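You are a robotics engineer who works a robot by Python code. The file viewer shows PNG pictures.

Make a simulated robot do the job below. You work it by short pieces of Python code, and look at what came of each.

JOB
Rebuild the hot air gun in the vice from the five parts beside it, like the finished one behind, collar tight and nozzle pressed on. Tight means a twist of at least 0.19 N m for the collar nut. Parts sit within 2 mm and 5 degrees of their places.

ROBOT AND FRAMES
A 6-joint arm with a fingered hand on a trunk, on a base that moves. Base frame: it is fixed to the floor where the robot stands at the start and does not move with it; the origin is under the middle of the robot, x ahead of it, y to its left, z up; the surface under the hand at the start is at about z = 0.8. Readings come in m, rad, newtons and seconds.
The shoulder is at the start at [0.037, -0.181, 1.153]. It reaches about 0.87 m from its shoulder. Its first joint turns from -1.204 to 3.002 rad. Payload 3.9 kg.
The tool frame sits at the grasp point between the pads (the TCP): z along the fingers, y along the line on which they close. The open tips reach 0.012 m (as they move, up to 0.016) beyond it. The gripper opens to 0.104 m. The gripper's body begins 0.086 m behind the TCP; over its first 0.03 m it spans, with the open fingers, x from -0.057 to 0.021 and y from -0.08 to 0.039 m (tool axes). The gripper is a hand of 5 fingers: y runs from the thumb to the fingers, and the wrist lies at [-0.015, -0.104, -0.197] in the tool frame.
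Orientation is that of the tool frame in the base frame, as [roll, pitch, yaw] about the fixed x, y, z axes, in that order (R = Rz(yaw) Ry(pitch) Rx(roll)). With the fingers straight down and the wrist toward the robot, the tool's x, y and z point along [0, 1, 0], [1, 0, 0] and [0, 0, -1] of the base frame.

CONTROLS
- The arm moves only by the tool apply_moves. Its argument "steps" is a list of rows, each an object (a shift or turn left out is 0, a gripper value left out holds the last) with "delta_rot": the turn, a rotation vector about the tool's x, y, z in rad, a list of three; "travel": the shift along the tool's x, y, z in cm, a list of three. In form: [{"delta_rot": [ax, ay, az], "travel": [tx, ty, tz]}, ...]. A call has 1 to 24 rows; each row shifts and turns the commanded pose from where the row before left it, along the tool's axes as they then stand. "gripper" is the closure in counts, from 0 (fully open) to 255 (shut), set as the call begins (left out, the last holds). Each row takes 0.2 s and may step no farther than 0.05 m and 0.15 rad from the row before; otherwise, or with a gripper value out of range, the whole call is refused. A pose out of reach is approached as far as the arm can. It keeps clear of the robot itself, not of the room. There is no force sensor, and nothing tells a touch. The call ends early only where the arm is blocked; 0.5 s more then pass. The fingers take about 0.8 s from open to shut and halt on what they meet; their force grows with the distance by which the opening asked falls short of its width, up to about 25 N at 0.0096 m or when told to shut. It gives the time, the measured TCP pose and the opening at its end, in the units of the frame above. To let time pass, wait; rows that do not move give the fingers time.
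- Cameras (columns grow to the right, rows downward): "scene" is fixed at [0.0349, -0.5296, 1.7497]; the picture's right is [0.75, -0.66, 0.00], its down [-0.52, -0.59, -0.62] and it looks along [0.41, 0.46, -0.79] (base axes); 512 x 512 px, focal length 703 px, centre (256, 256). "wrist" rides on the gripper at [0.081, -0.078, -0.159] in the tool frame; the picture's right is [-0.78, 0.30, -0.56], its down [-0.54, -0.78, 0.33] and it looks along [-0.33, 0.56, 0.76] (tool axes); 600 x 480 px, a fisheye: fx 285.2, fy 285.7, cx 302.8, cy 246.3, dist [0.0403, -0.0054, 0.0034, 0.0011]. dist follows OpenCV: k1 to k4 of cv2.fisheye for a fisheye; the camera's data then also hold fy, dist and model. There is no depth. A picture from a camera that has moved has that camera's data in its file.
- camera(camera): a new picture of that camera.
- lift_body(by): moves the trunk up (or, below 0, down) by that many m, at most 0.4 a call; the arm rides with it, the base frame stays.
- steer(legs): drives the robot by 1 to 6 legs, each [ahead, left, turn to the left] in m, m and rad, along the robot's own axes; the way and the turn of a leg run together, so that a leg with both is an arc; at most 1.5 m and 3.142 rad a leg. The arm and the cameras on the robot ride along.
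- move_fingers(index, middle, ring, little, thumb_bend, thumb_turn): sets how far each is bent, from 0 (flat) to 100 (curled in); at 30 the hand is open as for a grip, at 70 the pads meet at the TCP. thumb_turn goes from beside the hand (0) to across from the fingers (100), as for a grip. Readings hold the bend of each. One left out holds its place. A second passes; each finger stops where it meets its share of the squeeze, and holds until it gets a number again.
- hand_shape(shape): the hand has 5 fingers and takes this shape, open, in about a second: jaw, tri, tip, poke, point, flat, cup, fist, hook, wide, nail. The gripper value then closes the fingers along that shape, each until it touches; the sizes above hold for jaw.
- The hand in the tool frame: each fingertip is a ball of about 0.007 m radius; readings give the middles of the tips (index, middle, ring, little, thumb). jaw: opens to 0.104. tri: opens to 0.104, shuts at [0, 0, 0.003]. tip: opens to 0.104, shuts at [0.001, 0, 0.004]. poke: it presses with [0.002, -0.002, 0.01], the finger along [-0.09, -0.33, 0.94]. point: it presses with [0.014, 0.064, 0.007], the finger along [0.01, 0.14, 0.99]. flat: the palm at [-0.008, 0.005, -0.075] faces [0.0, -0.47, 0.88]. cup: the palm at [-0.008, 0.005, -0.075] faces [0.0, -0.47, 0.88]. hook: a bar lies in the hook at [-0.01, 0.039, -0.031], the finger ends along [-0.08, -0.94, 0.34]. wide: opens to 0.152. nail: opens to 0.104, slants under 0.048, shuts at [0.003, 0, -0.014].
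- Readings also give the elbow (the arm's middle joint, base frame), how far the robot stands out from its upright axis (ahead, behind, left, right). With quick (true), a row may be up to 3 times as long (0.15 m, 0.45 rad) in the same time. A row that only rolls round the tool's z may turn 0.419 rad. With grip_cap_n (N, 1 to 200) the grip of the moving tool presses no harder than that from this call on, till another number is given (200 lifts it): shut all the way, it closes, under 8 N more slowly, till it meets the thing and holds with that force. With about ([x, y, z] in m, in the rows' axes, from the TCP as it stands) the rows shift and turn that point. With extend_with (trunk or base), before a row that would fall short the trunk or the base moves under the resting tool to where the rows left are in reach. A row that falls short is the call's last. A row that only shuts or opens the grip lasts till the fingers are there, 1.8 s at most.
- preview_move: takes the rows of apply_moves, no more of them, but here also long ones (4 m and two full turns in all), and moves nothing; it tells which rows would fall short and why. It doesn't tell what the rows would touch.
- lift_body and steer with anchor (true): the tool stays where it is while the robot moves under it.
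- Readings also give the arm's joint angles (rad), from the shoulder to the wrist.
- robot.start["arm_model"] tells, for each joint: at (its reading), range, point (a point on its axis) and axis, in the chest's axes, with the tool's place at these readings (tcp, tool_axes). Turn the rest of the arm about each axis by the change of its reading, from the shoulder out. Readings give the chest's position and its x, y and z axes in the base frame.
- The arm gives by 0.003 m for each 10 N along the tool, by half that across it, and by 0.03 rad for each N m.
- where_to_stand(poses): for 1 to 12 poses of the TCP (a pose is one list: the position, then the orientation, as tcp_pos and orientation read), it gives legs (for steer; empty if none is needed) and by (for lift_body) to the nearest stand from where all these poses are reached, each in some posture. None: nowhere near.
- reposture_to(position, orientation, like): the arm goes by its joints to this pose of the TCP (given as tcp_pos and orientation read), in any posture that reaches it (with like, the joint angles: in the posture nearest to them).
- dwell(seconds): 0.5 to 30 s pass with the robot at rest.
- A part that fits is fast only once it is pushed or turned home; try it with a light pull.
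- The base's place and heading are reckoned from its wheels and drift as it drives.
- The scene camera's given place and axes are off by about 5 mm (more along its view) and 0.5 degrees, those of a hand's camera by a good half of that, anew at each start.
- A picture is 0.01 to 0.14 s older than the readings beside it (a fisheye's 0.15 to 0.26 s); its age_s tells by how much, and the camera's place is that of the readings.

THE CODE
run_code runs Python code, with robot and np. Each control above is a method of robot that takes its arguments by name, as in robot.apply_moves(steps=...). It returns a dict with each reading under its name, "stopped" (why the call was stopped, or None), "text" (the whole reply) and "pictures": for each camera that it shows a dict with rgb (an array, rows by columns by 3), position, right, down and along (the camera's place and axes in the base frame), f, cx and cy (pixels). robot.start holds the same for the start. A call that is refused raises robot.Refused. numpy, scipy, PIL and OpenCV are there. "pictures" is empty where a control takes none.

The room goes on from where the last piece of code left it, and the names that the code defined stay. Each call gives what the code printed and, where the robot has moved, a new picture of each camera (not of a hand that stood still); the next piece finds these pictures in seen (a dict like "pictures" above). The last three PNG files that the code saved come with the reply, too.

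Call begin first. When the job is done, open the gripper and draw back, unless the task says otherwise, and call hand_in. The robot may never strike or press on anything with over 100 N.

Request:
begin()

```text
The code runs in /workdir/runs/start0.
time: 0.0
tcp_pos: [0.2578, -0.2718, 1.156]
orientation: [3.141, -0.003, 1.569]
opening: 0.1036
shape: jaw
bend: [30.0, 30.0, 30.0, 30.0, 30.0, 97.0]
fingertips: [[0.0066, 0.0593, 0.0033], [-0.0111, 0.0593, 0.004], [-0.0281, 0.0587, 0.0006], [-0.0427, 0.057, -0.0187], [-0.0006, -0.0588, 0.0024]]
joint angles: [1.049, 1.648, 0.0, 2.323, -1.309, 1.738, -2.381]
elbow: [0.0322, -0.5095, 1.1922]
trunk travel left (down, up): [-0.261, 0.197]
robot x, y, heading: [0.0017, 0.0011, 0.001]
stands out: [0.333, 0.284, 0.284, 0.586]
chest position: [-0.0018, -0.0049, 1.1554]
chest axes: [[0.9947, 0.0004, -0.1024], [0.0, 1.0, 0.0036], [0.1024, -0.0036, 0.9947]]
at 0 s; pictures: scene, wrist
```

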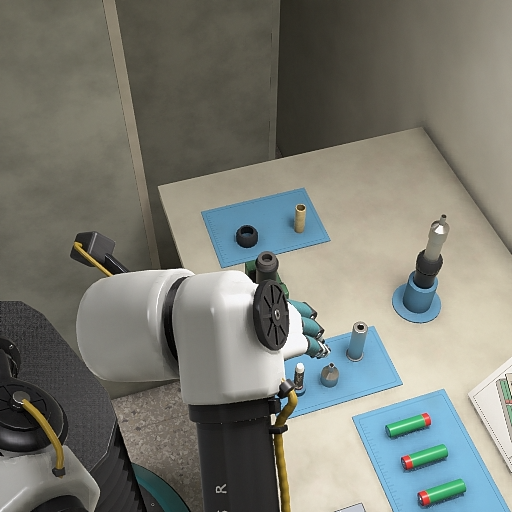

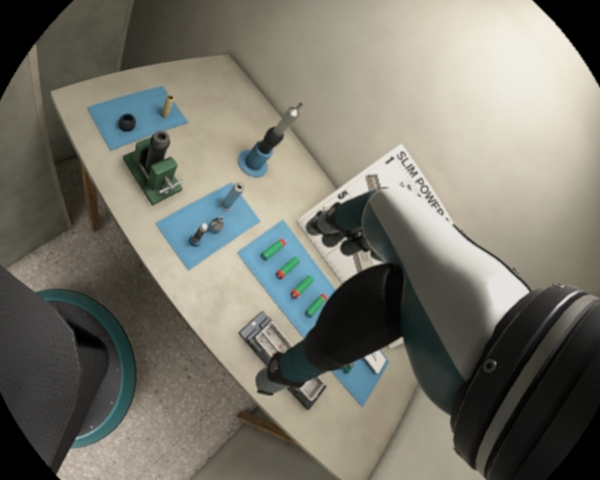

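```python
import numpy as np, cv2, json
from PIL import Image
s=robot.start
for k,v in s.items():
    if k!='pictures': print(k, v)
for c,p in s['pictures'].items():
    print(c,{k:v for k,v in p.items() if k!='rgb'})
def crop(p,box,scale,name):
    im=Image.fromarray(p['rgb'] if isinstance(p,dict) else p).crop(box)
    im=im.resize((int(im.width*scale),int(im.height*scale)),Image.BICUBIC); im.save(name); return im
crop(s['pictures']['scene'],(190,170,470,430),4,'a.png')
crop(s['pictures']['wrist'],(70,60,330,290),4,'b.png')
```

```text
stopped None
text time: 0.0
tcp_pos: [0.2578, -0.2718, 1.156]
orientation: [3.141, -0.003, 1.569]
opening: 0.1036
shape: jaw
bend: [30.0, 30.0, 30.0, 30.0, 30.0, 97.0]
fingertips: [[0.0066, 0.0593, 0.0033], [-0.0111, 0.0593, 0.004], [-0.0281, 0.0587, 0.0006], [-0.0427, 0.057, -0.0187], [-0.0006, -0.0588, 0.0024]]
joint angles: [1.049, 1.648, 0.0, 2.323, -1.309, 1.738, -2.381]
elbow: [0.0322, -0.5095, 1.1922]
trunk travel left (down, up): [-0.261, 0.197]
robot x, y, heading: [0.0017, 0.0011, 0.001]
stands out: [0.333, 0.284, 0.284, 0.586]
chest position: [-0.0018, -0.0049, 1.1554]
chest axes: [[0.9947, 0.0004, -0.1024], [0.0, 1.0, 0.0036], [0.1024, -0.0036, 0.9947]]
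time 0.0
tcp_pos [0.2578, -0.2718, 1.156]
orientation [3.141, -0.003, 1.569]
opening 0.1036
shape jaw
bend [30.0, 30.0, 30.0, 30.0, 30.0, 97.0]
fingertips [[0.0066, 0.0593, 0.0033], [-0.0111, 0.0593, 0.004], [-0.0281, 0.0587, 0.0006], [-0.0427, 0.057, -0.0187], [-0.0006, -0.0588, 0.0024]]
joint angles [1.049, 1.648, 0.0, 2.323, -1.309, 1.738, -2.381]
elbow [0.0322, -0.5095, 1.1922]
trunk travel left (down, up) [-0.261, 0.197]
robot x, y, heading [0.0017, 0.0011, 0.001]
stands out [0.333, 0.284, 0.284, 0.586]
chest position [-0.0018, -0.0049, 1.1554]
chest axes [[0.9947, 0.0004, -0.1024], [0.0, 1.0, 0.0036], [0.1024, -0.0036, 0.9947]]
arm_model {'at': [1.04912, 1.64811, 0.0, 2.32321, -1.309, 1.73852, -2.38045], 'range': [[-1.15192, 2.96706], [-0.40143, 2.56563], [0.0, 0.0], [0.03491, 2.51327], [-2.86234, 2.86234], [-2.00713, 2.00713], [-3.00197, 3.00197]], 'point': [[0.0397, -0.1075, 0.0014], [0.0396, -0.1772, 0.0017], [0.033, -0.2761, 0.0059], [0.0322, -0.507, 0.0415], [0.0807, -0.4624, 0.1187], [0.1339, -0.277, 0.214], [0.1713, -0.2773, 0.1737]], 'axis': [[-0.0004, -1.0, 0.0036], [-0.4981, -0.0029, -0.8671], [0.0, 0.0, 0.0], [-0.8645, 0.0793, 0.4964], [0.4097, 0.6833, 0.6043], [-0.5051, 0.7216, -0.4735], [0.6805, -0.0044, -0.7327]], 'slides': [False, False, False, False, False, False, False], 'tcp': [0.258, -0.2631, 0.0284], 'tool_axes': [[0.0004, 1.0, -0.0057], [0.9947, 0.0002, 0.1025], [0.1025, -0.0057, -0.9947]]}
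scene {'position': array([ 0.0349, -0.5296,  1.7497]), 'right': array([ 0.7492, -0.6623,  0.    ]), 'down': array([-0.5206, -0.5889, -0.6182]), 'along': array([ 0.4094,  0.4632, -0.786 ]), 'f': 703.4, 'cx': 256.0, 'cy': 256.0, 'age_s': 0.118}
wrist {'position': array([ 0.1807, -0.19  ,  1.3151]), 'right': array([ 0.2951, -0.7775,  0.5554]), 'down': array([-0.7766, -0.5338, -0.3347]), 'along': array([ 0.5567, -0.3326, -0.7612]), 'f': 285.2, 'cx': 302.8, 'cy': 246.3, 'fy': 285.7, 'dist': array([ 0.0403, -0.0054,  0.0034,  0.0011]), 'model': 'fisheye', 'age_s': 0.24}
at 0 s; pictures: a.png, b.png
```

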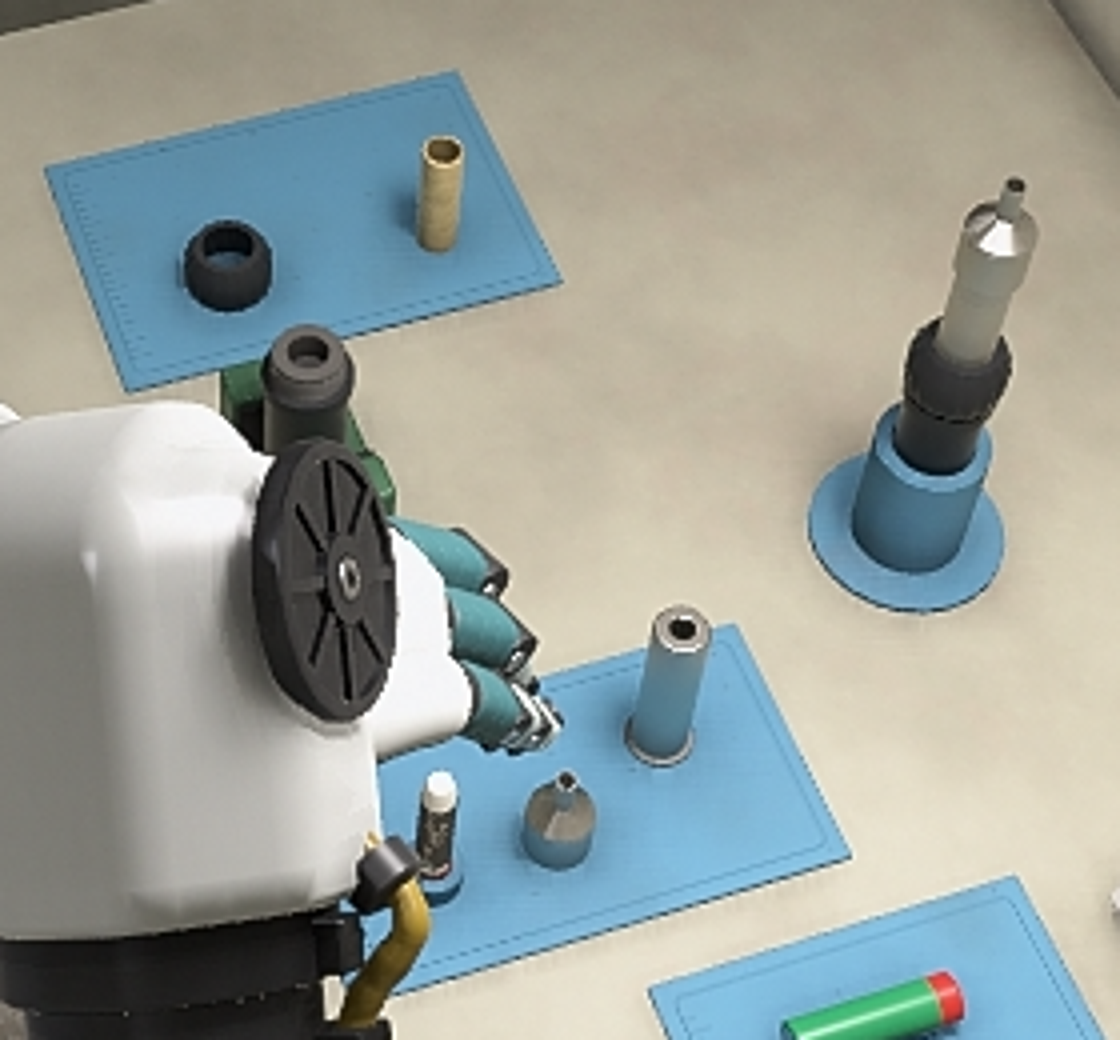

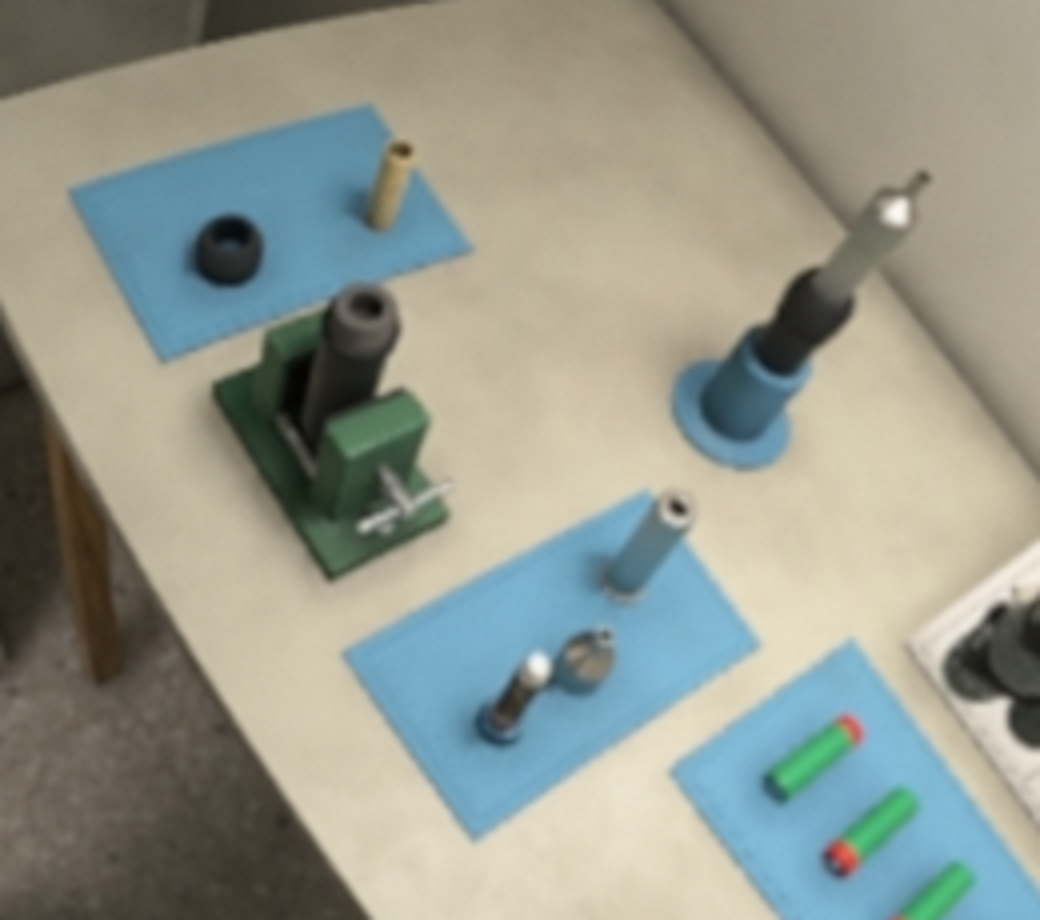

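```python
from scipy.spatial.transform import Rotation as Rot
np.set_printoptions(precision=4,suppress=True,linewidth=150)
def camR(p): return np.array([p['right'],p['down'],p['along']]).T
def ray(p,uv):
    u,v=uv
    if p.get('model')=='fisheye':
        x=(u-p['cx'])/p['f']; y=(v-p['cy'])/p['fy']; td=np.hypot(x,y); k=p['dist']; t=td
        for _ in range(20):
            t=t-(t*(1+k[0]*t**2+k[1]*t**4+k[2]*t**6+k[3]*t**8)-td)/(1+3*k[0]*t**2+5*k[1]*t**4+7*k[2]*t**6+9*k[3]*t**8)
        d=np.array([np.sin(t)*x/max(td,1e-9),np.sin(t)*y/max(td,1e-9),np.cos(t)])
    else:
        d=np.array([(u-p['cx'])/p['f'],(v-p['cy'])/p['f'],1.]); d/=np.linalg.norm(d)
    d=camR(p)@d
    return np.array(p['position'],float), d/np.linalg.norm(d)
def proj(p,X):
    X=np.asarray(X,float); c=(X-p['position'])@camR(p)
    if p.get('model')=='fisheye':
        r=np.hypot(c[...,0],c[...,1]); t=np.arctan2(r,c[...,2]); k=p['dist']
        td=t*(1+k[0]*t**2+k[1]*t**4+k[2]*t**6+k[3]*t**8); s_=td/np.maximum(r,1e-12)
        return np.stack([p['cx']+p['f']*c[...,0]*s_,p['cy']+p['fy']*c[...,1]*s_],-1)
    return np.stack([p['cx']+p['f']*c[...,0]/c[...,2],p['cy']+p['f']*c[...,1]/c[...,2]],-1)
def onz(p,uv,z):
    o,d=ray(p,uv); return o+d*(z-o[2])/d[2]
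def tri(obs):
    A=np.zeros((3,3));b=np.zeros(3);rs=[ray(p,uv) for p,uv in obs]
    for o,d in rs:
        M=np.eye(3)-np.outer(d,d);A+=M;b+=M@o
    X=np.linalg.solve(A,b)
    return X,[round(float(np.linalg.norm(np.cross(X-o,d)))*1000,1) for o,d in rs]
S0=s['pictures']['scene'];W0=s['pictures']['wrist']
def a(u,v): return (190+u/4-.5,170+v/4-.5)
def b(u,v): return (70+u/4-.5,60+v/4-.5)
pts={'mica_top':((442,150),(401,150)),'collar_top':((228,240),(231,232)),'handle_top':((307,349),(366,303)),'tube_top':((682,627),(677,507)),'noz_top':((567,780),(605,636)),'heater_top':((440,783),(539,663)),'fin_top':((1015,186),(923,177)),
'mat1a':((45,168),(69,191)),'mat1b':((458,70),(372,104)),'mat1c':((563,283),(472,247)),'mat1d':((127,391),(165,361)),'mat2b':((735,623),(648,490)),'mat2c':((851,857),(760,645)),'mat3a':((648,988),(670,770)),'mat3b':((1016,876),(852,638))}
for k,(p1,p2) in pts.items(): print(k,*tri([(S0,a(*p1)),(W0,b(*p2))]))
```

```text
mica_top [0.6118 0.0149 0.8849] [5.2, 5.2]
collar_top [0.5293 0.0552 0.8553] [4.7, 4.7]
handle_top [ 0.4737 -0.0556  0.9368] [6.1, 6.1]
tube_top [ 0.5196 -0.2125  0.8839] [6.5, 6.5]
noz_top [ 0.4609 -0.2177  0.8467] [6.4, 6.4]
heater_top [ 0.4146 -0.1978  0.8728] [6.8, 6.8]
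fin_top [ 0.6609 -0.2127  1.0203] [6.1, 6.1]
mat1a [0.4942 0.1346 0.8581] [3.8, 3.8]
mat1b [0.6867 0.0793 0.83  ] [4.9, 4.9]
mat1c [ 0.6449 -0.0316  0.8172] [7.2, 7.2]
mat1d [0.4598 0.0371 0.8317] [6.0, 6.0]
mat2b [ 0.579  -0.1974  0.8076] [6.6, 6.6]
mat2c [ 0.5391 -0.2957  0.8012] [6.8, 6.8]
mat3a [ 0.4433 -0.2831  0.8012] [6.6, 6.6]
mat3b [ 0.5787 -0.3419  0.803 ] [7.2, 7.2]
at 0 s; pictures: none, as the robot has not moved
```

```python
import time, pickle
def RofE(e): return Rot.from_euler('xyz',e).as_matrix()
def EofR(R): return Rot.from_matrix(R).as_euler('xyz')
def Rdown(yaw_deg=0,tx=0,ty=0):
    R0=np.array([[0,1,0],[1,0,0],[0,0,-1.]]).T
    return Rot.from_euler('z',yaw_deg,degrees=True).as_matrix()@R0@Rot.from_euler('xy',[tx,ty],degrees=True).as_matrix()
class St: pass
st=St(); st.last=s; st.p=np.array(s['tcp_pos']); st.R=RofE(s['orientation'])
def meas(r=None):
    r=r or st.last
    return np.array(r['tcp_pos']),RofE(r['orientation'])
def rows_between(p0,R0,p1,R1,step=0.03,rstep=0.12):
    rv=Rot.from_matrix(R0.T@R1).as_rotvec()
    n=max(1,int(np.ceil(np.linalg.norm(p1-p0)/step-1e-6)),int(np.ceil(np.linalg.norm(rv)/rstep-1e-6)))
    rows=[];R=R0.copy();dR=Rot.from_rotvec(rv/n).as_matrix()
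    for i in range(n):
        rows.append({'delta_rot':[float(x) for x in rv/n],'travel':[float(x) for x in R.T@(p1-p0)/n*100]})
        R=R@dR
    return rows
def show(r):
    p,R=meas(r)
    print('t',r['time'],'p',p,'err_mm',(p-st.p)*1000,'rot_err',Rot.from_matrix(R@st.R.T).as_rotvec(),'open',r['opening'],'stop',r['stopped'])
def go(p=None,R=None,step=0.03,rstep=0.12,quiet=False,**kw):
    p=st.p.copy() if p is None else np.array(p,float); R=st.R.copy() if R is None else R
    rows=rows_between(st.p,st.R,p,R,step,rstep)
    for i in range(0,len(rows),24):
        r=robot.apply_moves(steps=rows[i:i+24],**kw); st.last=r
        if r['stopped']:
            print('STOPPED',r['text']); st.p,st.R=meas(r); return r
    st.p,st.R=p,R
    if not quiet: show(r)
    return r
def prev(p,R):
    return robot.preview_move(steps=rows_between(st.p,st.R,np.array(p,float),R,0.2,0.5))['text']
views=[]
def keep(r,tag=''):
    p,R=meas(r)
    v={'tag':tag,'p':p,'R':R,'W':r['pictures'].get('wrist'),'S':r['pictures'].get('scene'),'r':{k:x for k,x in r.items() if k!='pictures'}}
    views.append(v); return len(views)-1
keep(s,'start')
print(prev([0.45,-0.15,1.10],Rdown(0)))
r=go([0.45,-0.15,1.10],Rdown(0)); print(r['text']); print(r['pictures'].keys())
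```

```text
would fall short: row 2 (row 2: joint 2 at its end (1 is at the shoulder); short by 0.11 m and 0.0 rad; no clear posture reaches the last pose from here; it does with the base 0.071 m ahead and 0.071 to the left; it does with the tool turned by [0.524, 0.0, 0.0] rad about the base axes; with extend_with the robot looks for a place from which the rows are in reach)
fingertips at the last pose, as now bent (base frame): [[0.508, -0.14, 1.098], [0.509, -0.157, 1.097], [0.509, -0.174, 1.101], [0.507, -0.189, 1.12], [0.391, -0.146, 1.099]]
t 2.5 p [ 0.3592 -0.2055  1.1247] err_mm [-90.8 -55.5  24.7] rot_err [ 0.003  -0.0006 -0.0018] open 0.1036 stop None
time: 2.5
tcp_pos: [0.3592, -0.2055, 1.1247]
orientation: [3.141, -0.003, 1.569]
opening: 0.1036
shape: jaw
bend: [30.0, 30.0, 30.0, 30.0, 30.0, 97.0]
fingertips: [[0.0066, 0.0593, 0.0033], [-0.0111, 0.0593, 0.004], [-0.0281, 0.0587, 0.0006], [-0.0427, 0.057, -0.0187], [-0.0006, -0.0588, 0.0024]]
joint angles: [0.321, 2.578, 0.0, 2.264, -0.981, 0.627, -2.519]
elbow: [0.0059, -0.3589, 1.4321]
out of reach, approached as far as the arm can: row 5 (row 5: joint 2 at its end (1 is at the shoulder); short by 0.024 m and 0.0 rad)
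joints allow a turn about the tool's z of: [0.0, -0.349]
trunk travel left (down, up): [-0.261, 0.197]
robot x, y, heading: [0.0017, 0.0011, 0.001]
stands out: [0.435, 0.284, 0.284, 0.436]
chest position: [-0.0021, -0.0032, 1.1564]
chest axes: [[0.9947, 0.0003, -0.1024], [0.0, 1.0, 0.0028], [0.1024, -0.0028, 0.9947]]
dict_keys([])
at 2 s; pictures: scene, wrist
```

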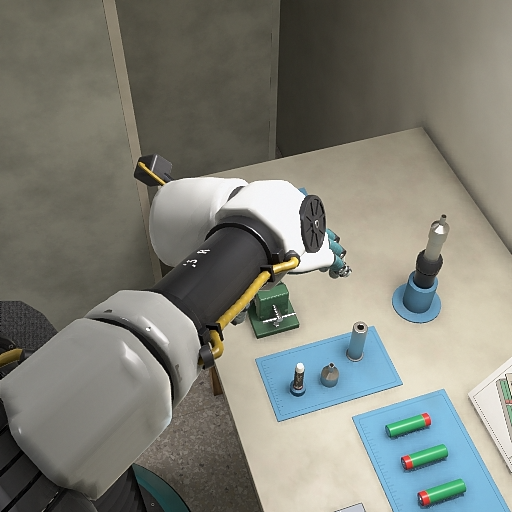

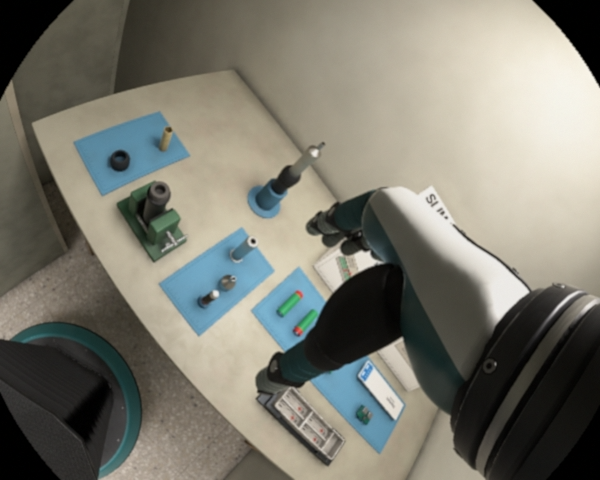

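```python
st.p,st.R=meas()
AM=s['arm_model']; q0=np.array(AM['at']); QR=np.array(AM['range']); AX=np.array(AM['axis']); PT=np.array(AM['point'])
for i in range(7):
    if np.linalg.norm(AX[i])>0: AX[i]/=np.linalg.norm(AX[i])
def ortho(M):
    U,_,V=np.linalg.svd(M); return U@V
T0R=ortho(np.array(AM['tool_axes']).T); T0p=np.array(AM['tcp'])
def chest(r=None):
    r=r or st.last
    return np.array(r['chest position']),ortho(np.array(r['chest axes']).T)
def rodr(a,t):
    K=np.array([[0,-a[2],a[1]],[a[2],0,-a[0]],[-a[1],a[0],0]]); return np.eye(3)+np.sin(t)*K+(1-np.cos(t))*K@K
JI=[0,1,3,4,5,6]
def fk(q,ch=None,full=False):
    cp,cR=ch or chest()
    R=cR.copy(); t=cp.copy(); pts=[];axs=[]
    for i in JI:
        pts.append(R@PT[i]+t); axs.append(R@AX[i])
        Ri=rodr(AX[i],q[i]-q0[i]); t=t+R@(PT[i]-Ri@PT[i]); R=R@Ri
    p=R@T0p+t; Rt=R@T0R
    if full: return p,Rt,np.array(pts),np.array(axs)
    return p,Rt
def ik(p,R,qi,ch=None,it=60):
    q=np.array(qi,float); ch=ch or chest()
    for _ in range(it):
        pp,RR,pts,axs=fk(q,ch,True)
        e=np.r_[p-pp,0.3*Rot.from_matrix(R@RR.T).as_rotvec()]
        if np.linalg.norm(e)<1e-5: break
        J=np.vstack([np.cross(axs,pp-pts).T,0.3*axs.T])
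        dq=np.linalg.solve(J.T@J+1e-5*np.eye(6),J.T@e); m=np.abs(dq).max()
        if m>0.4: dq*=0.4/m
        q[JI]+=dq
    return q,np.linalg.norm(e)
def margin(q): return np.minimum(q-QR[:,0],QR[:,1]-q)[JI]
def ikall(p,R,ch=None,n=30):
    rng=np.random.default_rng(0); out=[]
    for _ in range(n):
        q,e=ik(np.array(p),R,rng.uniform(QR[:,0],QR[:,1]),ch)
        q=(q+np.pi)%(2*np.pi)-np.pi
        if e<1e-3 and margin(q).min()>0 and not any(np.abs(q-o).max()<.02 for o in out): out.append(q)
    return out
print(fk(np.array(st.last['joint angles']),full=True),meas())
qc=np.array(st.last['joint angles'])
places={'vice':(0.47,-0.055,1.0),'vice_lo':(0.47,-0.055,0.93),'heater':(0.415,-0.2,0.86),'tube':(0.52,-0.21,0.87),'mica':(0.6,0.0,0.86),'collar':(0.52,0.04,0.82)}
for k,P in places.items():
    print(k)
    for yaw in range(-90,181,30):
        o=ikall(P,Rdown(yaw),n=14)
        print('  ',yaw,[ (np.round(q[JI],2).tolist(),round(margin(q).min(),2)) for q in o])
```

```text
(array([ 0.3592, -0.2013,  1.1279]), array([[ 0.0002,  1.    ,  0.0001],
       [ 1.    , -0.0002, -0.0028],
       [-0.0028,  0.0001, -1.    ]]), array([[ 0.0375, -0.1107,  1.1534],
       [ 0.0375, -0.1804,  1.1536],
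       [ 0.006 , -0.357 ,  1.4333],
       [ 0.1046, -0.3362,  1.4214],
       [ 0.2548, -0.2158,  1.3252],
       [ 0.2878, -0.216 ,  1.2813]]), array([[-0.    , -1.    ,  0.0008],
       [-0.9762, -0.0001, -0.2169],
       [-0.1158,  0.8457,  0.5209],
       [ 0.8681,  0.341 , -0.3607],
       [-0.4655,  0.8115, -0.3533],
       [ 0.6019, -0.0023, -0.7986]])) (array([ 0.3592, -0.2055,  1.1247]), array([[ 0.0018,  1.    ,  0.0006],
       [ 1.    , -0.0018,  0.003 ],
       [ 0.003 ,  0.0006, -1.    ]]))
vice
   -90 []
   -60 []
   -30 []
   0 []
   30 []
   60 []
   90 []
   120 []
   150 []
   180 []
vice_lo
   -90 []
   -60 []
   -30 []
   0 [([0.49, -0.32, 2.27, 2.81, 1.97, 2.92], np.float64(0.03))]
   30 [([0.59, -0.01, 2.1, -2.82, 1.99, 2.84], np.float64(0.02))]
   60 [([0.67, 0.08, 1.87, -2.44, 1.99, 2.5], np.float64(0.02))]
   90 []
   120 []
   150 []
   180 []
heater
   -90 []
   -60 []
   -30 []
   0 [([0.25, 0.64, 2.29, -2.59, 1.68, -2.74], np.float64(0.22)), ([0.25, -0.2, 2.37, -0.18, -1.86, -0.15], np.float64(0.15)), ([-0.72, 2.44, 2.42, 0.09, -0.78, 2.38], np.float64(0.09))]
   30 [([-0.69, 2.22, 2.28, -0.08, -0.35, 1.88], np.float64(0.23)), ([0.23, 0.22, 2.4, 0.53, -1.86, -0.15], np.float64(0.11))]
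   60 [([0.33, 0.7, 1.9, -1.91, 1.56, 2.44], np.float64(0.44)), ([0.29, 0.49, 2.29, 1.07, -1.79, -0.41], np.float64(0.21))]
   90 [([-0.76, 2.43, 1.95, 0.23, 0.55, 0.85], np.float64(0.13)), ([0.49, 0.55, 1.69, -1.87, 1.91, 1.93], np.float64(0.1))]
   120 []
   150 []
   180 []
tube
   -90 [([0.71, -0.31, 1.45, -1.01, -1.98, 1.29], np.float64(0.02))]
   -60 [([0.59, -0.33, 1.7, -0.9, -1.76, 0.78], np.float64(0.07))]
   -30 [([0.52, -0.26, 1.9, -0.57, -1.7, 0.3], np.float64(0.14))]
   0 [([0.51, 0.44, 1.94, -2.71, 1.67, -2.99], np.float64(0.02)), ([0.5, -0.08, 2.02, -0.07, -1.77, -0.03], np.float64(0.24))]
   30 [([0.54, 0.52, 1.75, -2.32, 1.56, 2.8], np.float64(0.2)), ([0.52, 0.16, 2.01, 0.48, -1.81, -0.28], np.float64(0.19))]
   60 [([0.65, 0.49, 1.5, -2.1, 1.69, 2.23], np.float64(0.31)), ([0.62, 0.29, 1.86, 0.9, -1.89, -0.63], np.float64(0.11))]
   90 [([0.81, 0.41, 1.23, -2.11, 1.96, 1.71], np.float64(0.04))]
   120 []
   150 []
   180 []
mica
   -90 []
   -60 []
   -30 []
   0 []
   30 []
   60 [([0.86, -0.06, 1.23, -2.65, 1.61, 2.24], np.float64(0.21)), ([0.85, -0.33, 1.39, 0.24, -1.72, -0.78], np.float64(0.07))]
   90 [([1.05, -0.05, 0.84, -2.52, 1.72, 1.73], np.float64(0.28)), ([1.02, -0.25, 1.11, 0.51, -1.87, -1.19], np.float64(0.14))]
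   120 [([1.36, -0.24, 0.43, 0.57, -1.86, -1.74], np.float64(0.15))]
   150 []
   180 []
collar
   -90 []
   -60 []
   -30 []
   0 []
   30 []
   60 [([0.57, -0.19, 1.57, -2.78, 1.66, 2.25], np.float64(0.08))]
   90 [([0.74, -0.15, 1.28, -2.6, 1.81, 1.82], np.float64(0.19))]
   120 [([0.92, -0.17, 0.94, -2.62, 1.98, 1.34], np.float64(0.03))]
   150 []
   180 []
at 2 s; pictures: none, as the robot has not moved
```

```python
S1=seen['scene'];W1=seen['wrist']
st.last['pictures']=dict(seen); keep(st.last,'v1')
for n,uv in {'corner_nl':(158,186),'edge_near':(262,511),'corner_fl':(421,127),'far_edge':(511,255)}.items(): print(n,onz(S1,uv,0.8))
for n,uv in {'wall_floor1':(165,270),'base':(170,480)}.items(): print(n,onz(S1,uv,0.0))
for n,uv in {'cab1':(0,302),'cab2':(64,250),'cab3':(45,190),'leg':(84,242)}.items(): print(n,onz(W1,uv,0.0))
for yaw in (0,30,60,90):
    E=EofR(Rdown(yaw)).tolist()
    poses=[[0.47,-0.055,1.10]+E,[0.47,-0.055,0.93]+E,[0.415,-0.2,0.86]+E,[0.52,-0.21,0.86]+E,[0.6,0,0.85]+E,[0.52,0.04,0.815]+E]
    try: print(yaw,robot.where_to_stand(poses=poses)['text'])
    except Exception as e: print(e)
crop(S1,(230,260,420,430),5,'a.png')
```

```text
corner_nl [0.5027 0.2754 0.8   ]
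edge_near [ 0.2484 -0.3001  0.8   ]
corner_fl [0.9959 0.0575 0.8   ]
far_edge [ 0.8596 -0.2587  0.8   ]
wall_floor1 [0.6971 0.6477 0.    ]
base [0.3055 0.1053 0.    ]
cab1 [0.1594 0.4496 0.    ]
cab2 [0.4988 0.3374 0.    ]
cab3 [0.664  0.6016 0.    ]
leg [0.5793 0.284  0.    ]
0 legs: [[-0.075, 0.075, 0.0], [0.0, 0.0, 0.262]]
by: 0.1
30 legs: [[0.0, 0.15, 0.0]]
by: 0.1
60 legs: [[0.075, 0.15, 0.0]]
by: 0.1
90 legs: [[0.075, 0.15, 0.0]]
by: 0.0
at 2 s; pictures: scene, wrist, a.png
```

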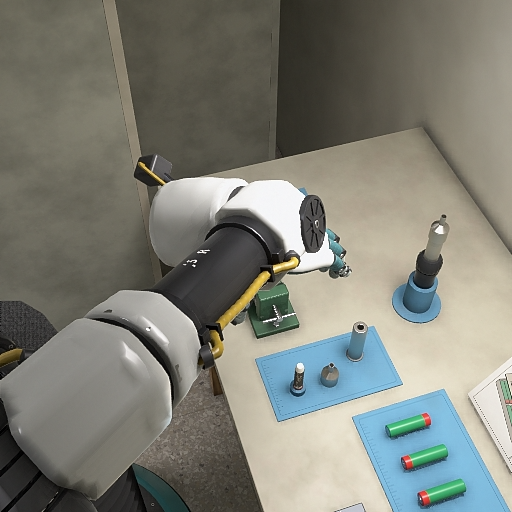

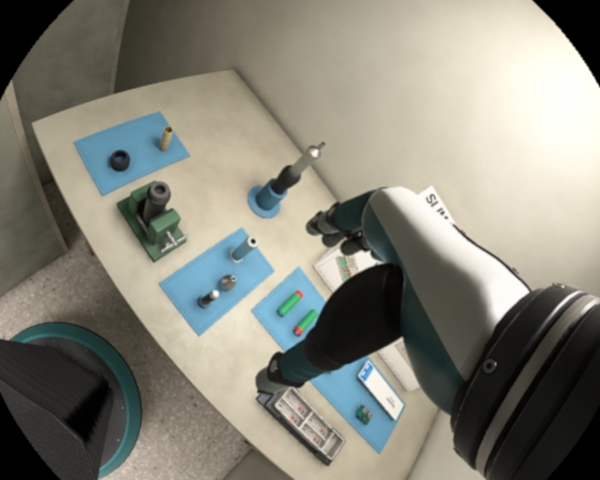

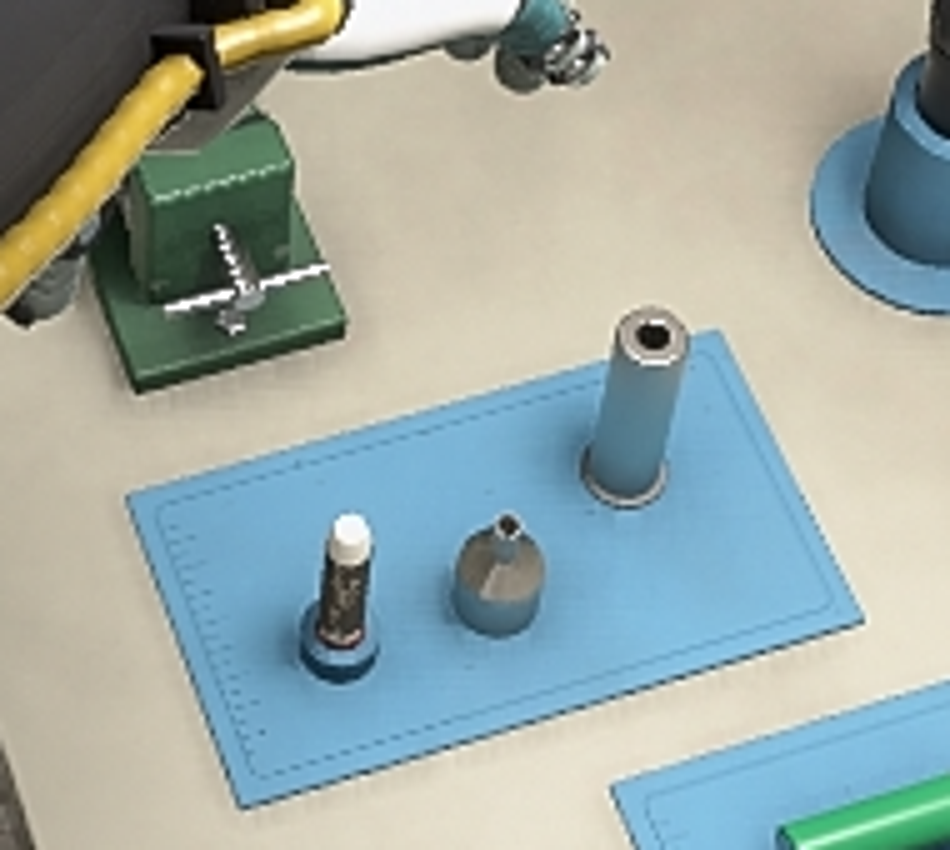

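```python
def snap(tag=''):
    rw=robot.camera(camera='wrist'); rs=robot.camera(camera='scene')
    r=dict(st.last); 
    for rr in (rw,):
        if 'tcp_pos' in rr: r=dict(rr)
    r['pictures']={'wrist':rw['pictures']['wrist'],'scene':rs['pictures']['scene']}
    return keep(r,tag)
rw=robot.camera(camera='wrist'); print(rw.keys()); print(rw['text'])
r=robot.lift_body(by=0.1); st.last=r; st.p,st.R=meas(); print(r['text'])
print(snap('lift1'))
r=robot.lift_body(by=0.09); st.last=r; st.p,st.R=meas(); print(r['text'])
print(snap('lift2'))
```

```text
dict_keys(['stopped', 'text', 'taken', 'pictures'])
taken
time: 4.3
tcp_pos: [0.3465, -0.2079, 1.2429]
orientation: [3.096, -0.003, 1.574]
opening: 0.1036
shape: jaw
bend: [30.0, 30.0, 30.0, 30.0, 30.0, 97.0]
fingertips: [[0.0066, 0.0593, 0.0033], [-0.0111, 0.0593, 0.004], [-0.0281, 0.0587, 0.0006], [-0.0427, 0.057, -0.0187], [-0.0006, -0.0588, 0.0024]]
joint angles: [0.262, 2.576, 0.0, 2.246, -0.983, 0.616, -2.527]
elbow: [-0.0214, -0.3584, 1.5349]
trunk travel left (down, up): [-0.361, 0.097]
robot x, y, heading: [0.0017, 0.0011, 0.001]
stands out: [0.421, 0.284, 0.284, 0.437]
chest position: [-0.0243, -0.0044, 1.2564]
chest axes: [[0.9997, 0.0001, -0.0259], [0.0, 1.0, 0.0029], [0.0259, -0.0029, 0.9997]]
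the hand was carried 0.012 m aside
2
time: 6.1
tcp_pos: [0.3467, -0.2085, 1.3323]
orientation: [3.096, -0.008, 1.575]
opening: 0.1036
shape: jaw
bend: [30.0, 30.0, 30.0, 30.0, 30.0, 97.0]
fingertips: [[0.0066, 0.0593, 0.0033], [-0.0111, 0.0593, 0.004], [-0.0281, 0.0587, 0.0006], [-0.0427, 0.057, -0.0187], [-0.0006, -0.0588, 0.0024]]
joint angles: [0.215, 2.574, 0.0, 2.229, -0.983, 0.604, -2.534]
elbow: [-0.0199, -0.3597, 1.6259]
trunk travel left (down, up): [-0.451, 0.007]
robot x, y, heading: [0.0017, 0.0011, 0.001]
stands out: [0.421, 0.284, 0.284, 0.438]
chest position: [-0.0298, -0.0033, 1.3478]
chest axes: [[1.0, 0.0, -0.0002], [0.0, 1.0, 0.0029], [0.0002, -0.0029, 1.0]]
3
at 6 s; pictures: scene, wrist
```

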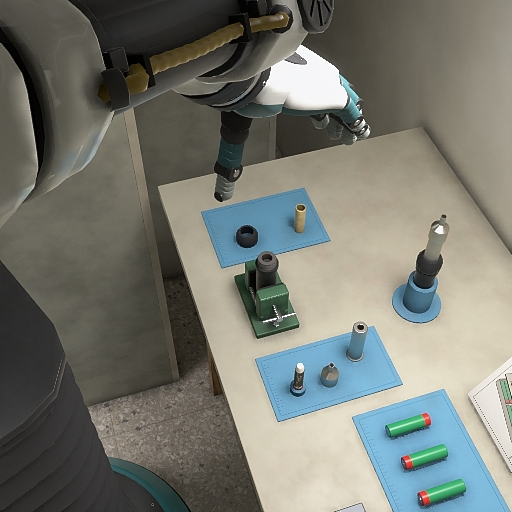

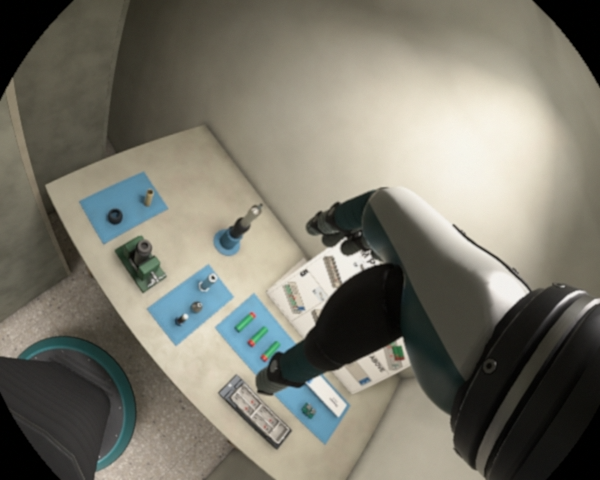

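```python
Sref=dict(seen['scene']); Sref['rgb']=np.mean([robot.camera(camera='scene')['pictures']['scene']['rgb'].astype(float) for _ in range(6)],0).round().astype(np.uint8)
crop(Sref,(190,170,470,430),4,'a.png')
CH={0:(np.array([-0.0037,-0.005,1.156]),0.1026),0.1:(np.array([-0.026,-0.005,1.256]),0.026),0.19:(np.array([-0.0315,-0.005,1.348]),0.0)}
def chest_at(x,y,th,h):
    c,pt=CH[h]; Rz=Rot.from_euler('z',th,degrees=True).as_matrix()
    return Rz@c+np.array([x,y,0]),Rz@Rot.from_euler('y',pt).as_matrix()
def rodv(a,t):
    K=np.array([[0,-a[2],a[1]],[a[2],0,-a[0]],[-a[1],a[0],0]]); return np.eye(3)+np.sin(t)[:,None,None]*K+(1-np.cos(t))[:,None,None]*(K@K)
def fkv(Q):
    n=len(Q);R=np.tile(np.eye(3),(n,1,1));t=np.zeros((n,3));pts=[];axs=[]
    for j,i in enumerate(JI):
        pts.append(R@PT[i]+t);axs.append(R@AX[i]);Ri=rodv(AX[i],Q[:,j]-q0[i])
        t=t+np.einsum('nij,nj->ni',R,PT[i]-Ri@PT[i]);R=R@Ri
    return R@T0p+t,R@T0R,np.stack(pts,1),np.stack(axs,1)
def ikv(P,Rt,Q,it=25):
    Q=Q.copy()
    for _ in range(it):
        p,R,pts,axs=fkv(Q)
        e=np.c_[P-p,0.3*Rot.from_matrix(Rt@R.transpose(0,2,1)).as_rotvec()]
        J=np.concatenate([np.cross(axs,p[:,None]-pts),0.3*axs],2).transpose(0,2,1)
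        Jt=J.transpose(0,2,1)
        dq=np.linalg.solve(Jt@J+2e-5*np.eye(6),(Jt@e[...,None]))[...,0]
        Q+=dq*np.minimum(1,0.4/np.maximum(np.abs(dq).max(1,keepdims=True),1e-9))
    sv=np.linalg.svd(J,compute_uv=False)[:,-1]
    return Q,np.linalg.norm(e,axis=1),sv,pts
# reach map in chest frame, upright chest: how many yaws are reachable for tool straight down at (x,y,z)
t0=time.time()
xs=np.arange(0.1,0.66,0.08); ys=np.arange(-0.7,0.11,0.08); yaws=np.arange(-120,150,15)
seeds={'A':[0.6,1.6,2.0,-1.3,1.3,-2.4],'B':[0.3,0.7,2.0,-2.2,1.5,2.7],'C':[-0.5,2.2,2.2,0,-0.5,2.0],'D':[0.4,0.3,2.1,0.5,-1.7,-0.3]}
lo=QR[JI,0];hi=QR[JI,1]
for z in (-0.18,-0.32,-0.45):
  for nm,sd in seeds.items():
    G=np.array([(x,y,w) for x in xs for y in ys for w in yaws]);P=np.c_[G[:,:2],np.full(len(G),z)]
    Rt=np.array([Rdown(w) for w in yaws])[np.tile(np.arange(len(yaws)),len(xs)*len(ys))]
    Q,e,sv,_=ikv(P,Rt,np.tile(sd,(len(G),1)).astype(float))
    Q=(Q+np.pi)%(2*np.pi)-np.pi
    ok=(e<1e-3)&(np.minimum(Q-lo,hi-Q).min(1)>0.1)&(sv>0.03)
    fam=(Q[:,4]>0) if nm in 'AB' else (Q[:,4]<0)
    print(z,nm);print((ok&fam).reshape(len(xs),len(ys),-1).sum(2))
print(xs,ys,time.time()-t0)
```

```text
-0.18 A
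[[0 0 0 0 0 0 0 0 0 0 0]
 [0 0 0 0 0 0 0 0 0 0 0]
 [0 0 0 0 1 0 0 3 0 0 0]
 [0 0 3 1 0 1 5 0 0 0 0]
 [3 4 5 6 7 4 4 0 0 0 0]
 [4 6 7 7 5 4 3 0 0 0 0]
 [0 1 3 6 5 3 0 0 0 0 0]
 [0 0 0 1 0 0 0 0 0 0 0]]
-0.18 B
[[0 0 0 0 0 0 0 0 0 0 0]
 [0 0 0 0 0 0 0 0 0 0 0]
 [0 0 0 0 0 0 0 1 0 0 0]
 [0 0 1 1 0 0 2 0 0 0 0]
 [3 3 2 2 3 4 5 0 0 0 0]
 [3 5 8 7 5 5 2 0 0 0 0]
 [0 1 3 6 4 4 3 3 2 2 3]
 [0 0 1 3 6 5 5 5 5 2 1]]
-0.18 C
[[0 0 0 0 0 0 0 0 0 0 0]
 [0 0 0 0 0 0 0 0 0 0 0]
 [0 0 0 0 0 0 0 0 0 0 0]
 [0 0 0 1 0 1 0 0 0 0 0]
 [4 4 4 4 3 0 0 0 0 0 0]
 [4 7 8 7 5 3 0 0 0 0 0]
 [0 1 3 2 1 0 0 0 0 0 0]
 [0 0 0 0 0 0 0 0 0 0 0]]
-0.18 D
[[ 0  0  0  0  0  0  0  0  0  0  0]
 [ 0  0  0  0  0  0  0  0  0  0  0]
 [ 0  0  0  0  0  0  0  0  0  0  0]
 [ 0  0  1  0  0  1  2  0  0  0  0]
 [ 3  0  1  1  1  2  3  0  0  0  0]
 [ 4  9  8  7  6  4  0  0  0  0  0]
 [ 0  7 10  9  7  7  3  1  0  0  0]
 [ 0  0  4  7 10 11 11  7  5  1  0]]
-0.32 A
[[0 0 0 0 0 0 0 0 0 0 0]
 [0 0 0 0 0 0 1 2 0 0 0]
 [0 0 0 0 0 0 2 0 0 0 0]
 [2 1 2 3 2 3 7 0 3 0 0]
 [3 5 5 6 6 9 3 4 3 0 0]
 [1 5 7 6 4 6 5 2 0 0 0]
 [0 0 1 5 5 6 2 0 0 0 0]
 [0 0 0 2 1 0 0 0 0 0 0]]
-0.32 B
[[0 0 0 0 0 0 0 0 0 0 0]
 [0 0 0 0 0 0 1 1 0 0 0]
 [0 0 1 0 0 0 2 2 1 0 0]
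 [2 1 2 3 2 2 6 4 3 0 0]
 [4 5 6 5 6 8 5 4 3 0 0]
 [1 5 7 8 7 6 5 6 3 3 2]
 [0 1 3 5 5 6 6 7 5 5 3]
 [0 0 0 2 5 5 7 8 7 2 1]]
-0.32 C
[[0 0 0 0 0 0 0 0 0 0 0]
 [0 0 0 0 0 0 0 0 0 0 0]
 [0 0 0 0 0 1 0 0 0 0 0]
 [1 0 1 3 1 1 0 1 0 0 0]
 [5 6 7 7 6 5 2 0 0 0 0]
 [2 5 6 5 4 2 0 0 0 0 0]
 [0 0 0 2 1 0 0 0 0 0 0]
 [0 0 0 0 0 0 0 0 0 0 0]]
-0.32 D
[[ 0  0  0  0  0  0  0  0  0  0  0]
 [ 0  0  0  0  0  0  0  0  0  0  0]
 [ 0  0  0  0  0  1  0  0  0  0  0]
 [ 1  0  1  1  1  2  3  0  0  0  0]
 [ 6  4  4  5  6 11  7  1  0  0  0]
 [ 6 10 11 12 11 11  8  3  0  0  0]
 [ 0  5  9 12 13 12 12  6  3  1  0]
 [ 0  0  3  7  9 11 12  8  4  2  0]]
-0.45 A
[[ 0  0  0  0  2  0  2  5  4  0  0]
 [ 0  1  2  0  1  2  4  6  4  2  0]
 [ 0  1  4  6  2  3  5  4  5  0  0]
 [ 4  3  8  7  4  5  5  7  2  2  0]
 [ 1  6  5  5  5  6  5  7  5  4  0]
 [ 0  2  2  3  4  2 10 10  6  5  1]
 [ 0  0  1  2  6  9  7  5  1  0  0]
 [ 0  0  0  0  1  3  1  0  0  0  0]]
-0.45 B
[[ 0  0  0  0  2  0  2  5  5  0  0]
 [ 0  2  2  1  1  2  5  6  5  2  0]
 [ 0  2  5  7  4  4  8  5  5  2  0]
 [ 4  7  9  7  7  7  8  7  5  2  0]
 [ 2  4  8 10  9  8  8  7  5  4  0]
 [ 0  2  5  6  7 10 10 11  6  6  3]
 [ 0  0  1  5  6  9 11 10  5  3  1]
 [ 0  0  0  0  1  5  6  4  4  2  0]]
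-0.45 C
[[0 0 0 0 0 0 0 0 0 0 0]
 [0 0 0 0 0 1 1 0 0 0 0]
 [0 1 2 2 3 3 0 0 0 0 0]
 [5 4 5 4 5 0 0 0 0 0 0]
 [4 5 3 0 0 0 0 0 0 0 0]
 [0 0 0 0 0 0 0 0 0 0 0]
 [0 0 0 0 0 0 0 0 0 0 0]
 [0 0 0 0 0 0 0 0 0 0 0]]
-0.45 D
[[ 0  0  0  0  1  3  0  0  0  0  0]
 [ 0  3  0  0  4  7  2  0  0  0  0]
 [ 2  3  6  6  7 11  5  2  0  0  0]
 [ 9  8  9  9 11 15  8  4  0  0  0]
 [ 5 10 13 14 14 14 11  6  2  0  0]
 [ 0  7 11 13 15 14 14  7  4  0  0]
 [ 0  0  6  9 12 13 14  9  6  2  0]
 [ 0  0  0  2  6  7  8  9  4  1  0]]
[0.1  0.18 0.26 0.34 0.42 0.5  0.58 0.66] [-0.7  -0.62 -0.54 -0.46 -0.38 -0.3  -0.22 -0.14 -0.06  0.02  0.1 ] 2.983421564102173
at 6 s; pictures: a.png
```

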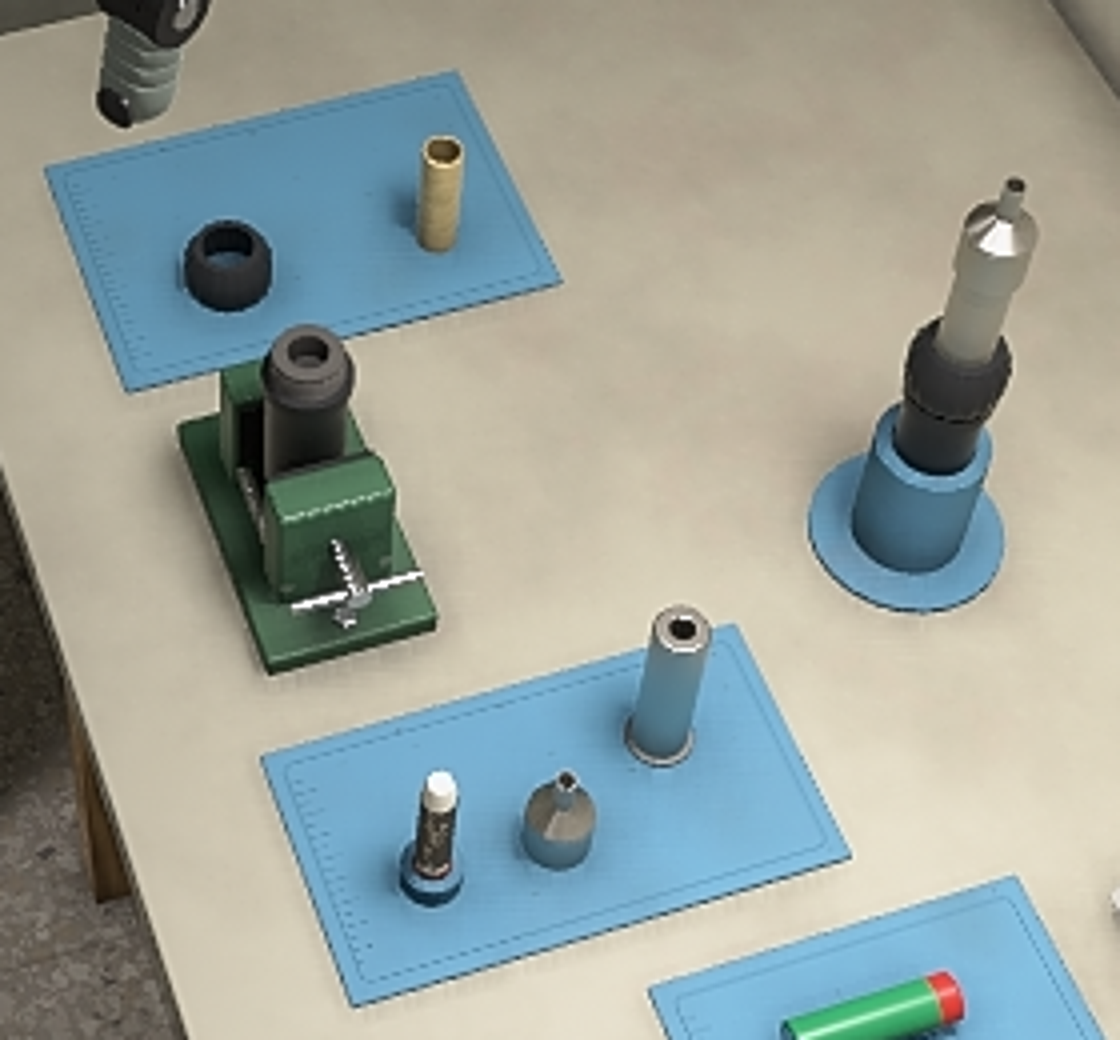

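```python
SC=np.array(Sref['position'])
def segdist(a0,a1,b0,b1):
    ts=np.linspace(0,1,12)[None,:,None]; A=a0[:,None]+(a1-a0)[:,None]*ts
    d=b1-b0; t=np.clip(((A-b0)@d)/(d@d),0,1); return np.linalg.norm(A-(b0+t[...,None]*d),axis=2).min(1)
locs={'v93':(0.472,-0.055,0.93),'v100':(0.472,-0.055,1.0),'v110':(0.472,-0.055,1.10),'heat':(0.415,-0.2,0.85),'tube':(0.52,-0.21,0.86),'mica':(0.6,0.0,0.85),'col':(0.52,0.04,0.815),'micaH':(0.6,0,1.0),'heatH':(0.415,-0.2,1.0)}
yaws=np.arange(-120,170,10)
def evalstand(x,y,th,h,verbose=False):
    cp,cR=chest_at(x,y,th,h)
    P=np.repeat((np.array(list(locs.values()))-cp)@cR,len(yaws),0)
    Rt=np.tile(cR.T@np.array([Rdown(w) for w in yaws]),(len(locs),1,1))
    rel=np.radians(np.tile(yaws,len(locs))-th)
    Q0=np.tile([0.5,0.3,1.8,0.3,-1.6,0.],(len(P),1)); Q0[:,3]+=0.6*np.sin(rel); Q0[:,5]=-0.7*rel
    Q,e,sv,pts=ikv(P,Rt,Q0,it=14)
    ok=(e<2e-3)&(np.minimum(Q-lo,hi-Q).min(1)>0.12)&(sv>0.03)&(Q[:,4]<0)&(Q[:,1]>-0.1)
    ok=ok.reshape(len(locs),-1)
    W=pts@cR.T+cp; tgt=np.array([0.472,-0.055,0.95])
    tcp=P@cR.T+cp; Rw=cR@Rt; palm=tcp+Rw@np.array([-0.015,-0.02,-0.09])
    cl=np.min([segdist(W[:,1],W[:,2],tgt,SC)-0.08,segdist(W[:,2],W[:,4],tgt,SC)-0.07,segdist(W[:,4],W[:,5],tgt,SC)-0.06,segdist(W[:,5],palm,tgt,SC)-0.05],0).reshape(len(locs),-1)
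    if verbose:
        for i,k in enumerate(locs): print('  ',k,yaws[ok[i]].tolist()[:1],yaws[ok[i]].tolist()[-1:],ok[i].sum(),'vis',yaws[ok[i]&(cl[i]>0)].tolist() if i<3 else '')
    return ok,cl
n1=np.array([0.915,-0.404]);n2=np.array([0.404,0.915])
res=[];t0=time.time()
for h in (0.1,0.19):
  for a1 in (0.02,-0.04,-0.10):
    for a2 in (-0.1,0,0.07,0.14):
      for th in (-30,-15,0,15,30,45,60):
        x,y=a1*n1+a2*n2
        ok,cl=evalstand(x,y,th,h)
        res.append((ok.sum(1).min(),(ok[0]&ok[1]&ok[2]).sum(),(ok[0]&ok[1]&ok[2]&(cl[1]>0)&(cl[0]>0)).sum(),h,a1,a2,th,ok.sum(1)))
res.sort(key=lambda r:-(min(r[0],6)*2+r[1]+r[2]))
for r in res[:14]: print(r)
print(time.time()-t0)
r=res[0]; evalstand(*(r[4]*n1+r[5]*n2),r[6],r[3],True);
```

```text
(np.int64(9), np.int64(11), np.int64(0), 0.19, -0.1, 0.07, 15, array([18, 15, 11, 24, 19, 11, 10, 14,  9]))
(np.int64(8), np.int64(10), np.int64(0), 0.19, -0.04, -0.1, 30, array([13, 11, 10, 22, 24, 10,  8, 14, 11]))
(np.int64(4), np.int64(11), np.int64(0), 0.19, -0.1, 0.14, 15, array([19, 17, 11, 24, 20, 14, 15, 21,  4]))
(np.int64(6), np.int64(6), np.int64(0), 0.19, -0.04, 0.07, 15, array([12, 11,  6, 23, 24, 10, 10, 11,  6]))
(np.int64(5), np.int64(7), np.int64(0), 0.19, -0.1, 0, 15, array([12, 10,  7, 24, 17,  5,  5,  8, 17]))
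(np.int64(2), np.int64(11), np.int64(0), 0.19, -0.1, 0, 30, array([20, 17, 11, 24, 22, 12, 17, 18,  2]))
(np.int64(4), np.int64(6), np.int64(0), 0.19, -0.1, 0.14, 0, array([11,  9,  6, 23, 16,  4,  4,  7, 17]))
(np.int64(0), np.int64(13), np.int64(0), 0.19, -0.1, -0.1, 30, array([23, 18, 13, 23, 18,  0,  9, 11, 13]))
(np.int64(2), np.int64(6), np.int64(0), 0.19, -0.04, 0, 30, array([19, 18,  6, 23, 23, 17, 14, 19,  2]))
(np.int64(2), np.int64(6), np.int64(0), 0.19, -0.1, -0.1, 45, array([20, 17,  6, 19, 22, 10, 15, 17,  2]))
(np.int64(3), np.int64(3), np.int64(0), 0.19, 0.02, 0.07, 15, array([ 9,  9,  3, 23, 22, 10, 11,  8,  3]))
(np.int64(2), np.int64(3), np.int64(0), 0.1, -0.04, 0.07, 15, array([11,  7,  3, 13, 19, 13,  9,  8,  2]))
(np.int64(2), np.int64(3), np.int64(0), 0.19, -0.04, 0.14, 15, array([20, 18,  3, 24, 24, 21, 15, 16,  2]))
(np.int64(1), np.int64(3), np.int64(1), 0.1, -0.04, 0, 30, array([17,  5,  3,  6, 11, 23, 13, 14,  1]))
5.169302463531494
   v93 [-90] [100] 18 vis [-90]
   v100 [-50] [90] 15 vis [-50, -40, -30, -20, -10, 0, 10, 20]
   v110 [-20] [80] 11 vis [-20, -10, 0, 10, 20, 30]
   heat [-110] [120] 24 vis 
   tube [-110] [70] 19 vis 
   mica [-50] [50] 11 vis 
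   col [0] [90] 10 vis 
   micaH [-50] [80] 14 vis 
   heatH [-50] [110] 9 vis
at 6 s; pictures: none, as the robot has not moved
```

```python
res=[]
for a1 in (-0.08,-0.11,-0.14,-0.17):
    for a2 in (0,0.04,0.08,0.12):
      for th in (5,10,15,20,25,30):
        x,y=a1*n1+a2*n2
        ok,cl=evalstand(x,y,th,0.19)
        common=ok.all(0)
        res.append((int(common.sum()),int((ok[0]&ok[1]&ok[2]).sum()),int(ok.sum(1).min()),a1,a2,th,ok.sum(1),yaws[common]))
res.sort(key=lambda r:-(r[0]*2+r[1]+r[2]))
for r in res[:12]: print(r)
r=res[0]; print(r[3]*n1+r[4]*n2); evalstand(*(r[3]*n1+r[4]*n2),r[5],0.19,True);
```

```text
(6, 12, 7, -0.14, 0.12, 10, array([21, 18, 12, 22, 14,  7, 10, 14, 17]), array([-20, -10,   0,  10,  20,  30]))
(3, 13, 7, -0.14, 0.08, 15, array([20, 17, 13, 23, 15,  7, 11, 14, 12]), array([-30, -20, -10]))
(2, 13, 7, -0.11, 0, 20, array([18, 15, 13, 23, 18,  7,  8, 14, 13]), array([ 0, 10]))
(3, 11, 7, -0.11, 0.04, 15, array([14, 13, 11, 24, 17,  8,  7, 11, 16]), array([10, 20, 40]))
(3, 10, 6, -0.11, 0.08, 10, array([14, 11, 10, 25, 17,  8,  6,  9, 16]), array([20, 30, 40]))
(3, 9, 6, -0.11, 0.12, 5, array([12, 11,  9, 24, 16,  6,  6,  9, 17]), array([20, 30, 40]))
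(0, 11, 9, -0.11, 0.08, 15, array([20, 17, 11, 24, 18, 11, 10, 17,  9]), array([], dtype=int64))
(0, 11, 9, -0.11, 0.12, 10, array([20, 17, 11, 24, 17, 11,  9, 13, 10]), array([], dtype=int64))
(1, 12, 6, -0.14, 0.04, 20, array([21, 18, 12, 23, 15,  6, 13, 13,  9]), array([-20]))
(2, 8, 7, -0.08, 0.08, 10, array([12, 10,  8, 23, 19,  8,  7, 10, 13]), array([50, 60]))
(0, 11, 8, -0.11, 0, 25, array([20, 17, 11, 24, 20,  9, 13, 16,  8]), array([], dtype=int64))
(0, 11, 8, -0.11, 0.04, 20, array([20, 17, 11, 23, 19, 10, 11, 17,  8]), array([], dtype=int64))
[-0.0796  0.1664]
   v93 [-100] [100] 21 vis [-100, -90, -80]
   v100 [-80] [90] 18 vis [-80, -70, -60, -50, -40, -30, -20, -10, 0, 10, 20]
   v110 [-40] [70] 12 vis [-40, -30, -20, -10, 0, 10, 20, 30, 40]
   heat [-120] [90] 22 vis 
   tube [-90] [40] 14 vis 
   mica [-30] [30] 7 vis 
   col [-20] [70] 10 vis 
   micaH [-70] [60] 14 vis 
   heatH [-70] [90] 17 vis
at 6 s; pictures: none, as the robot has not moved
```

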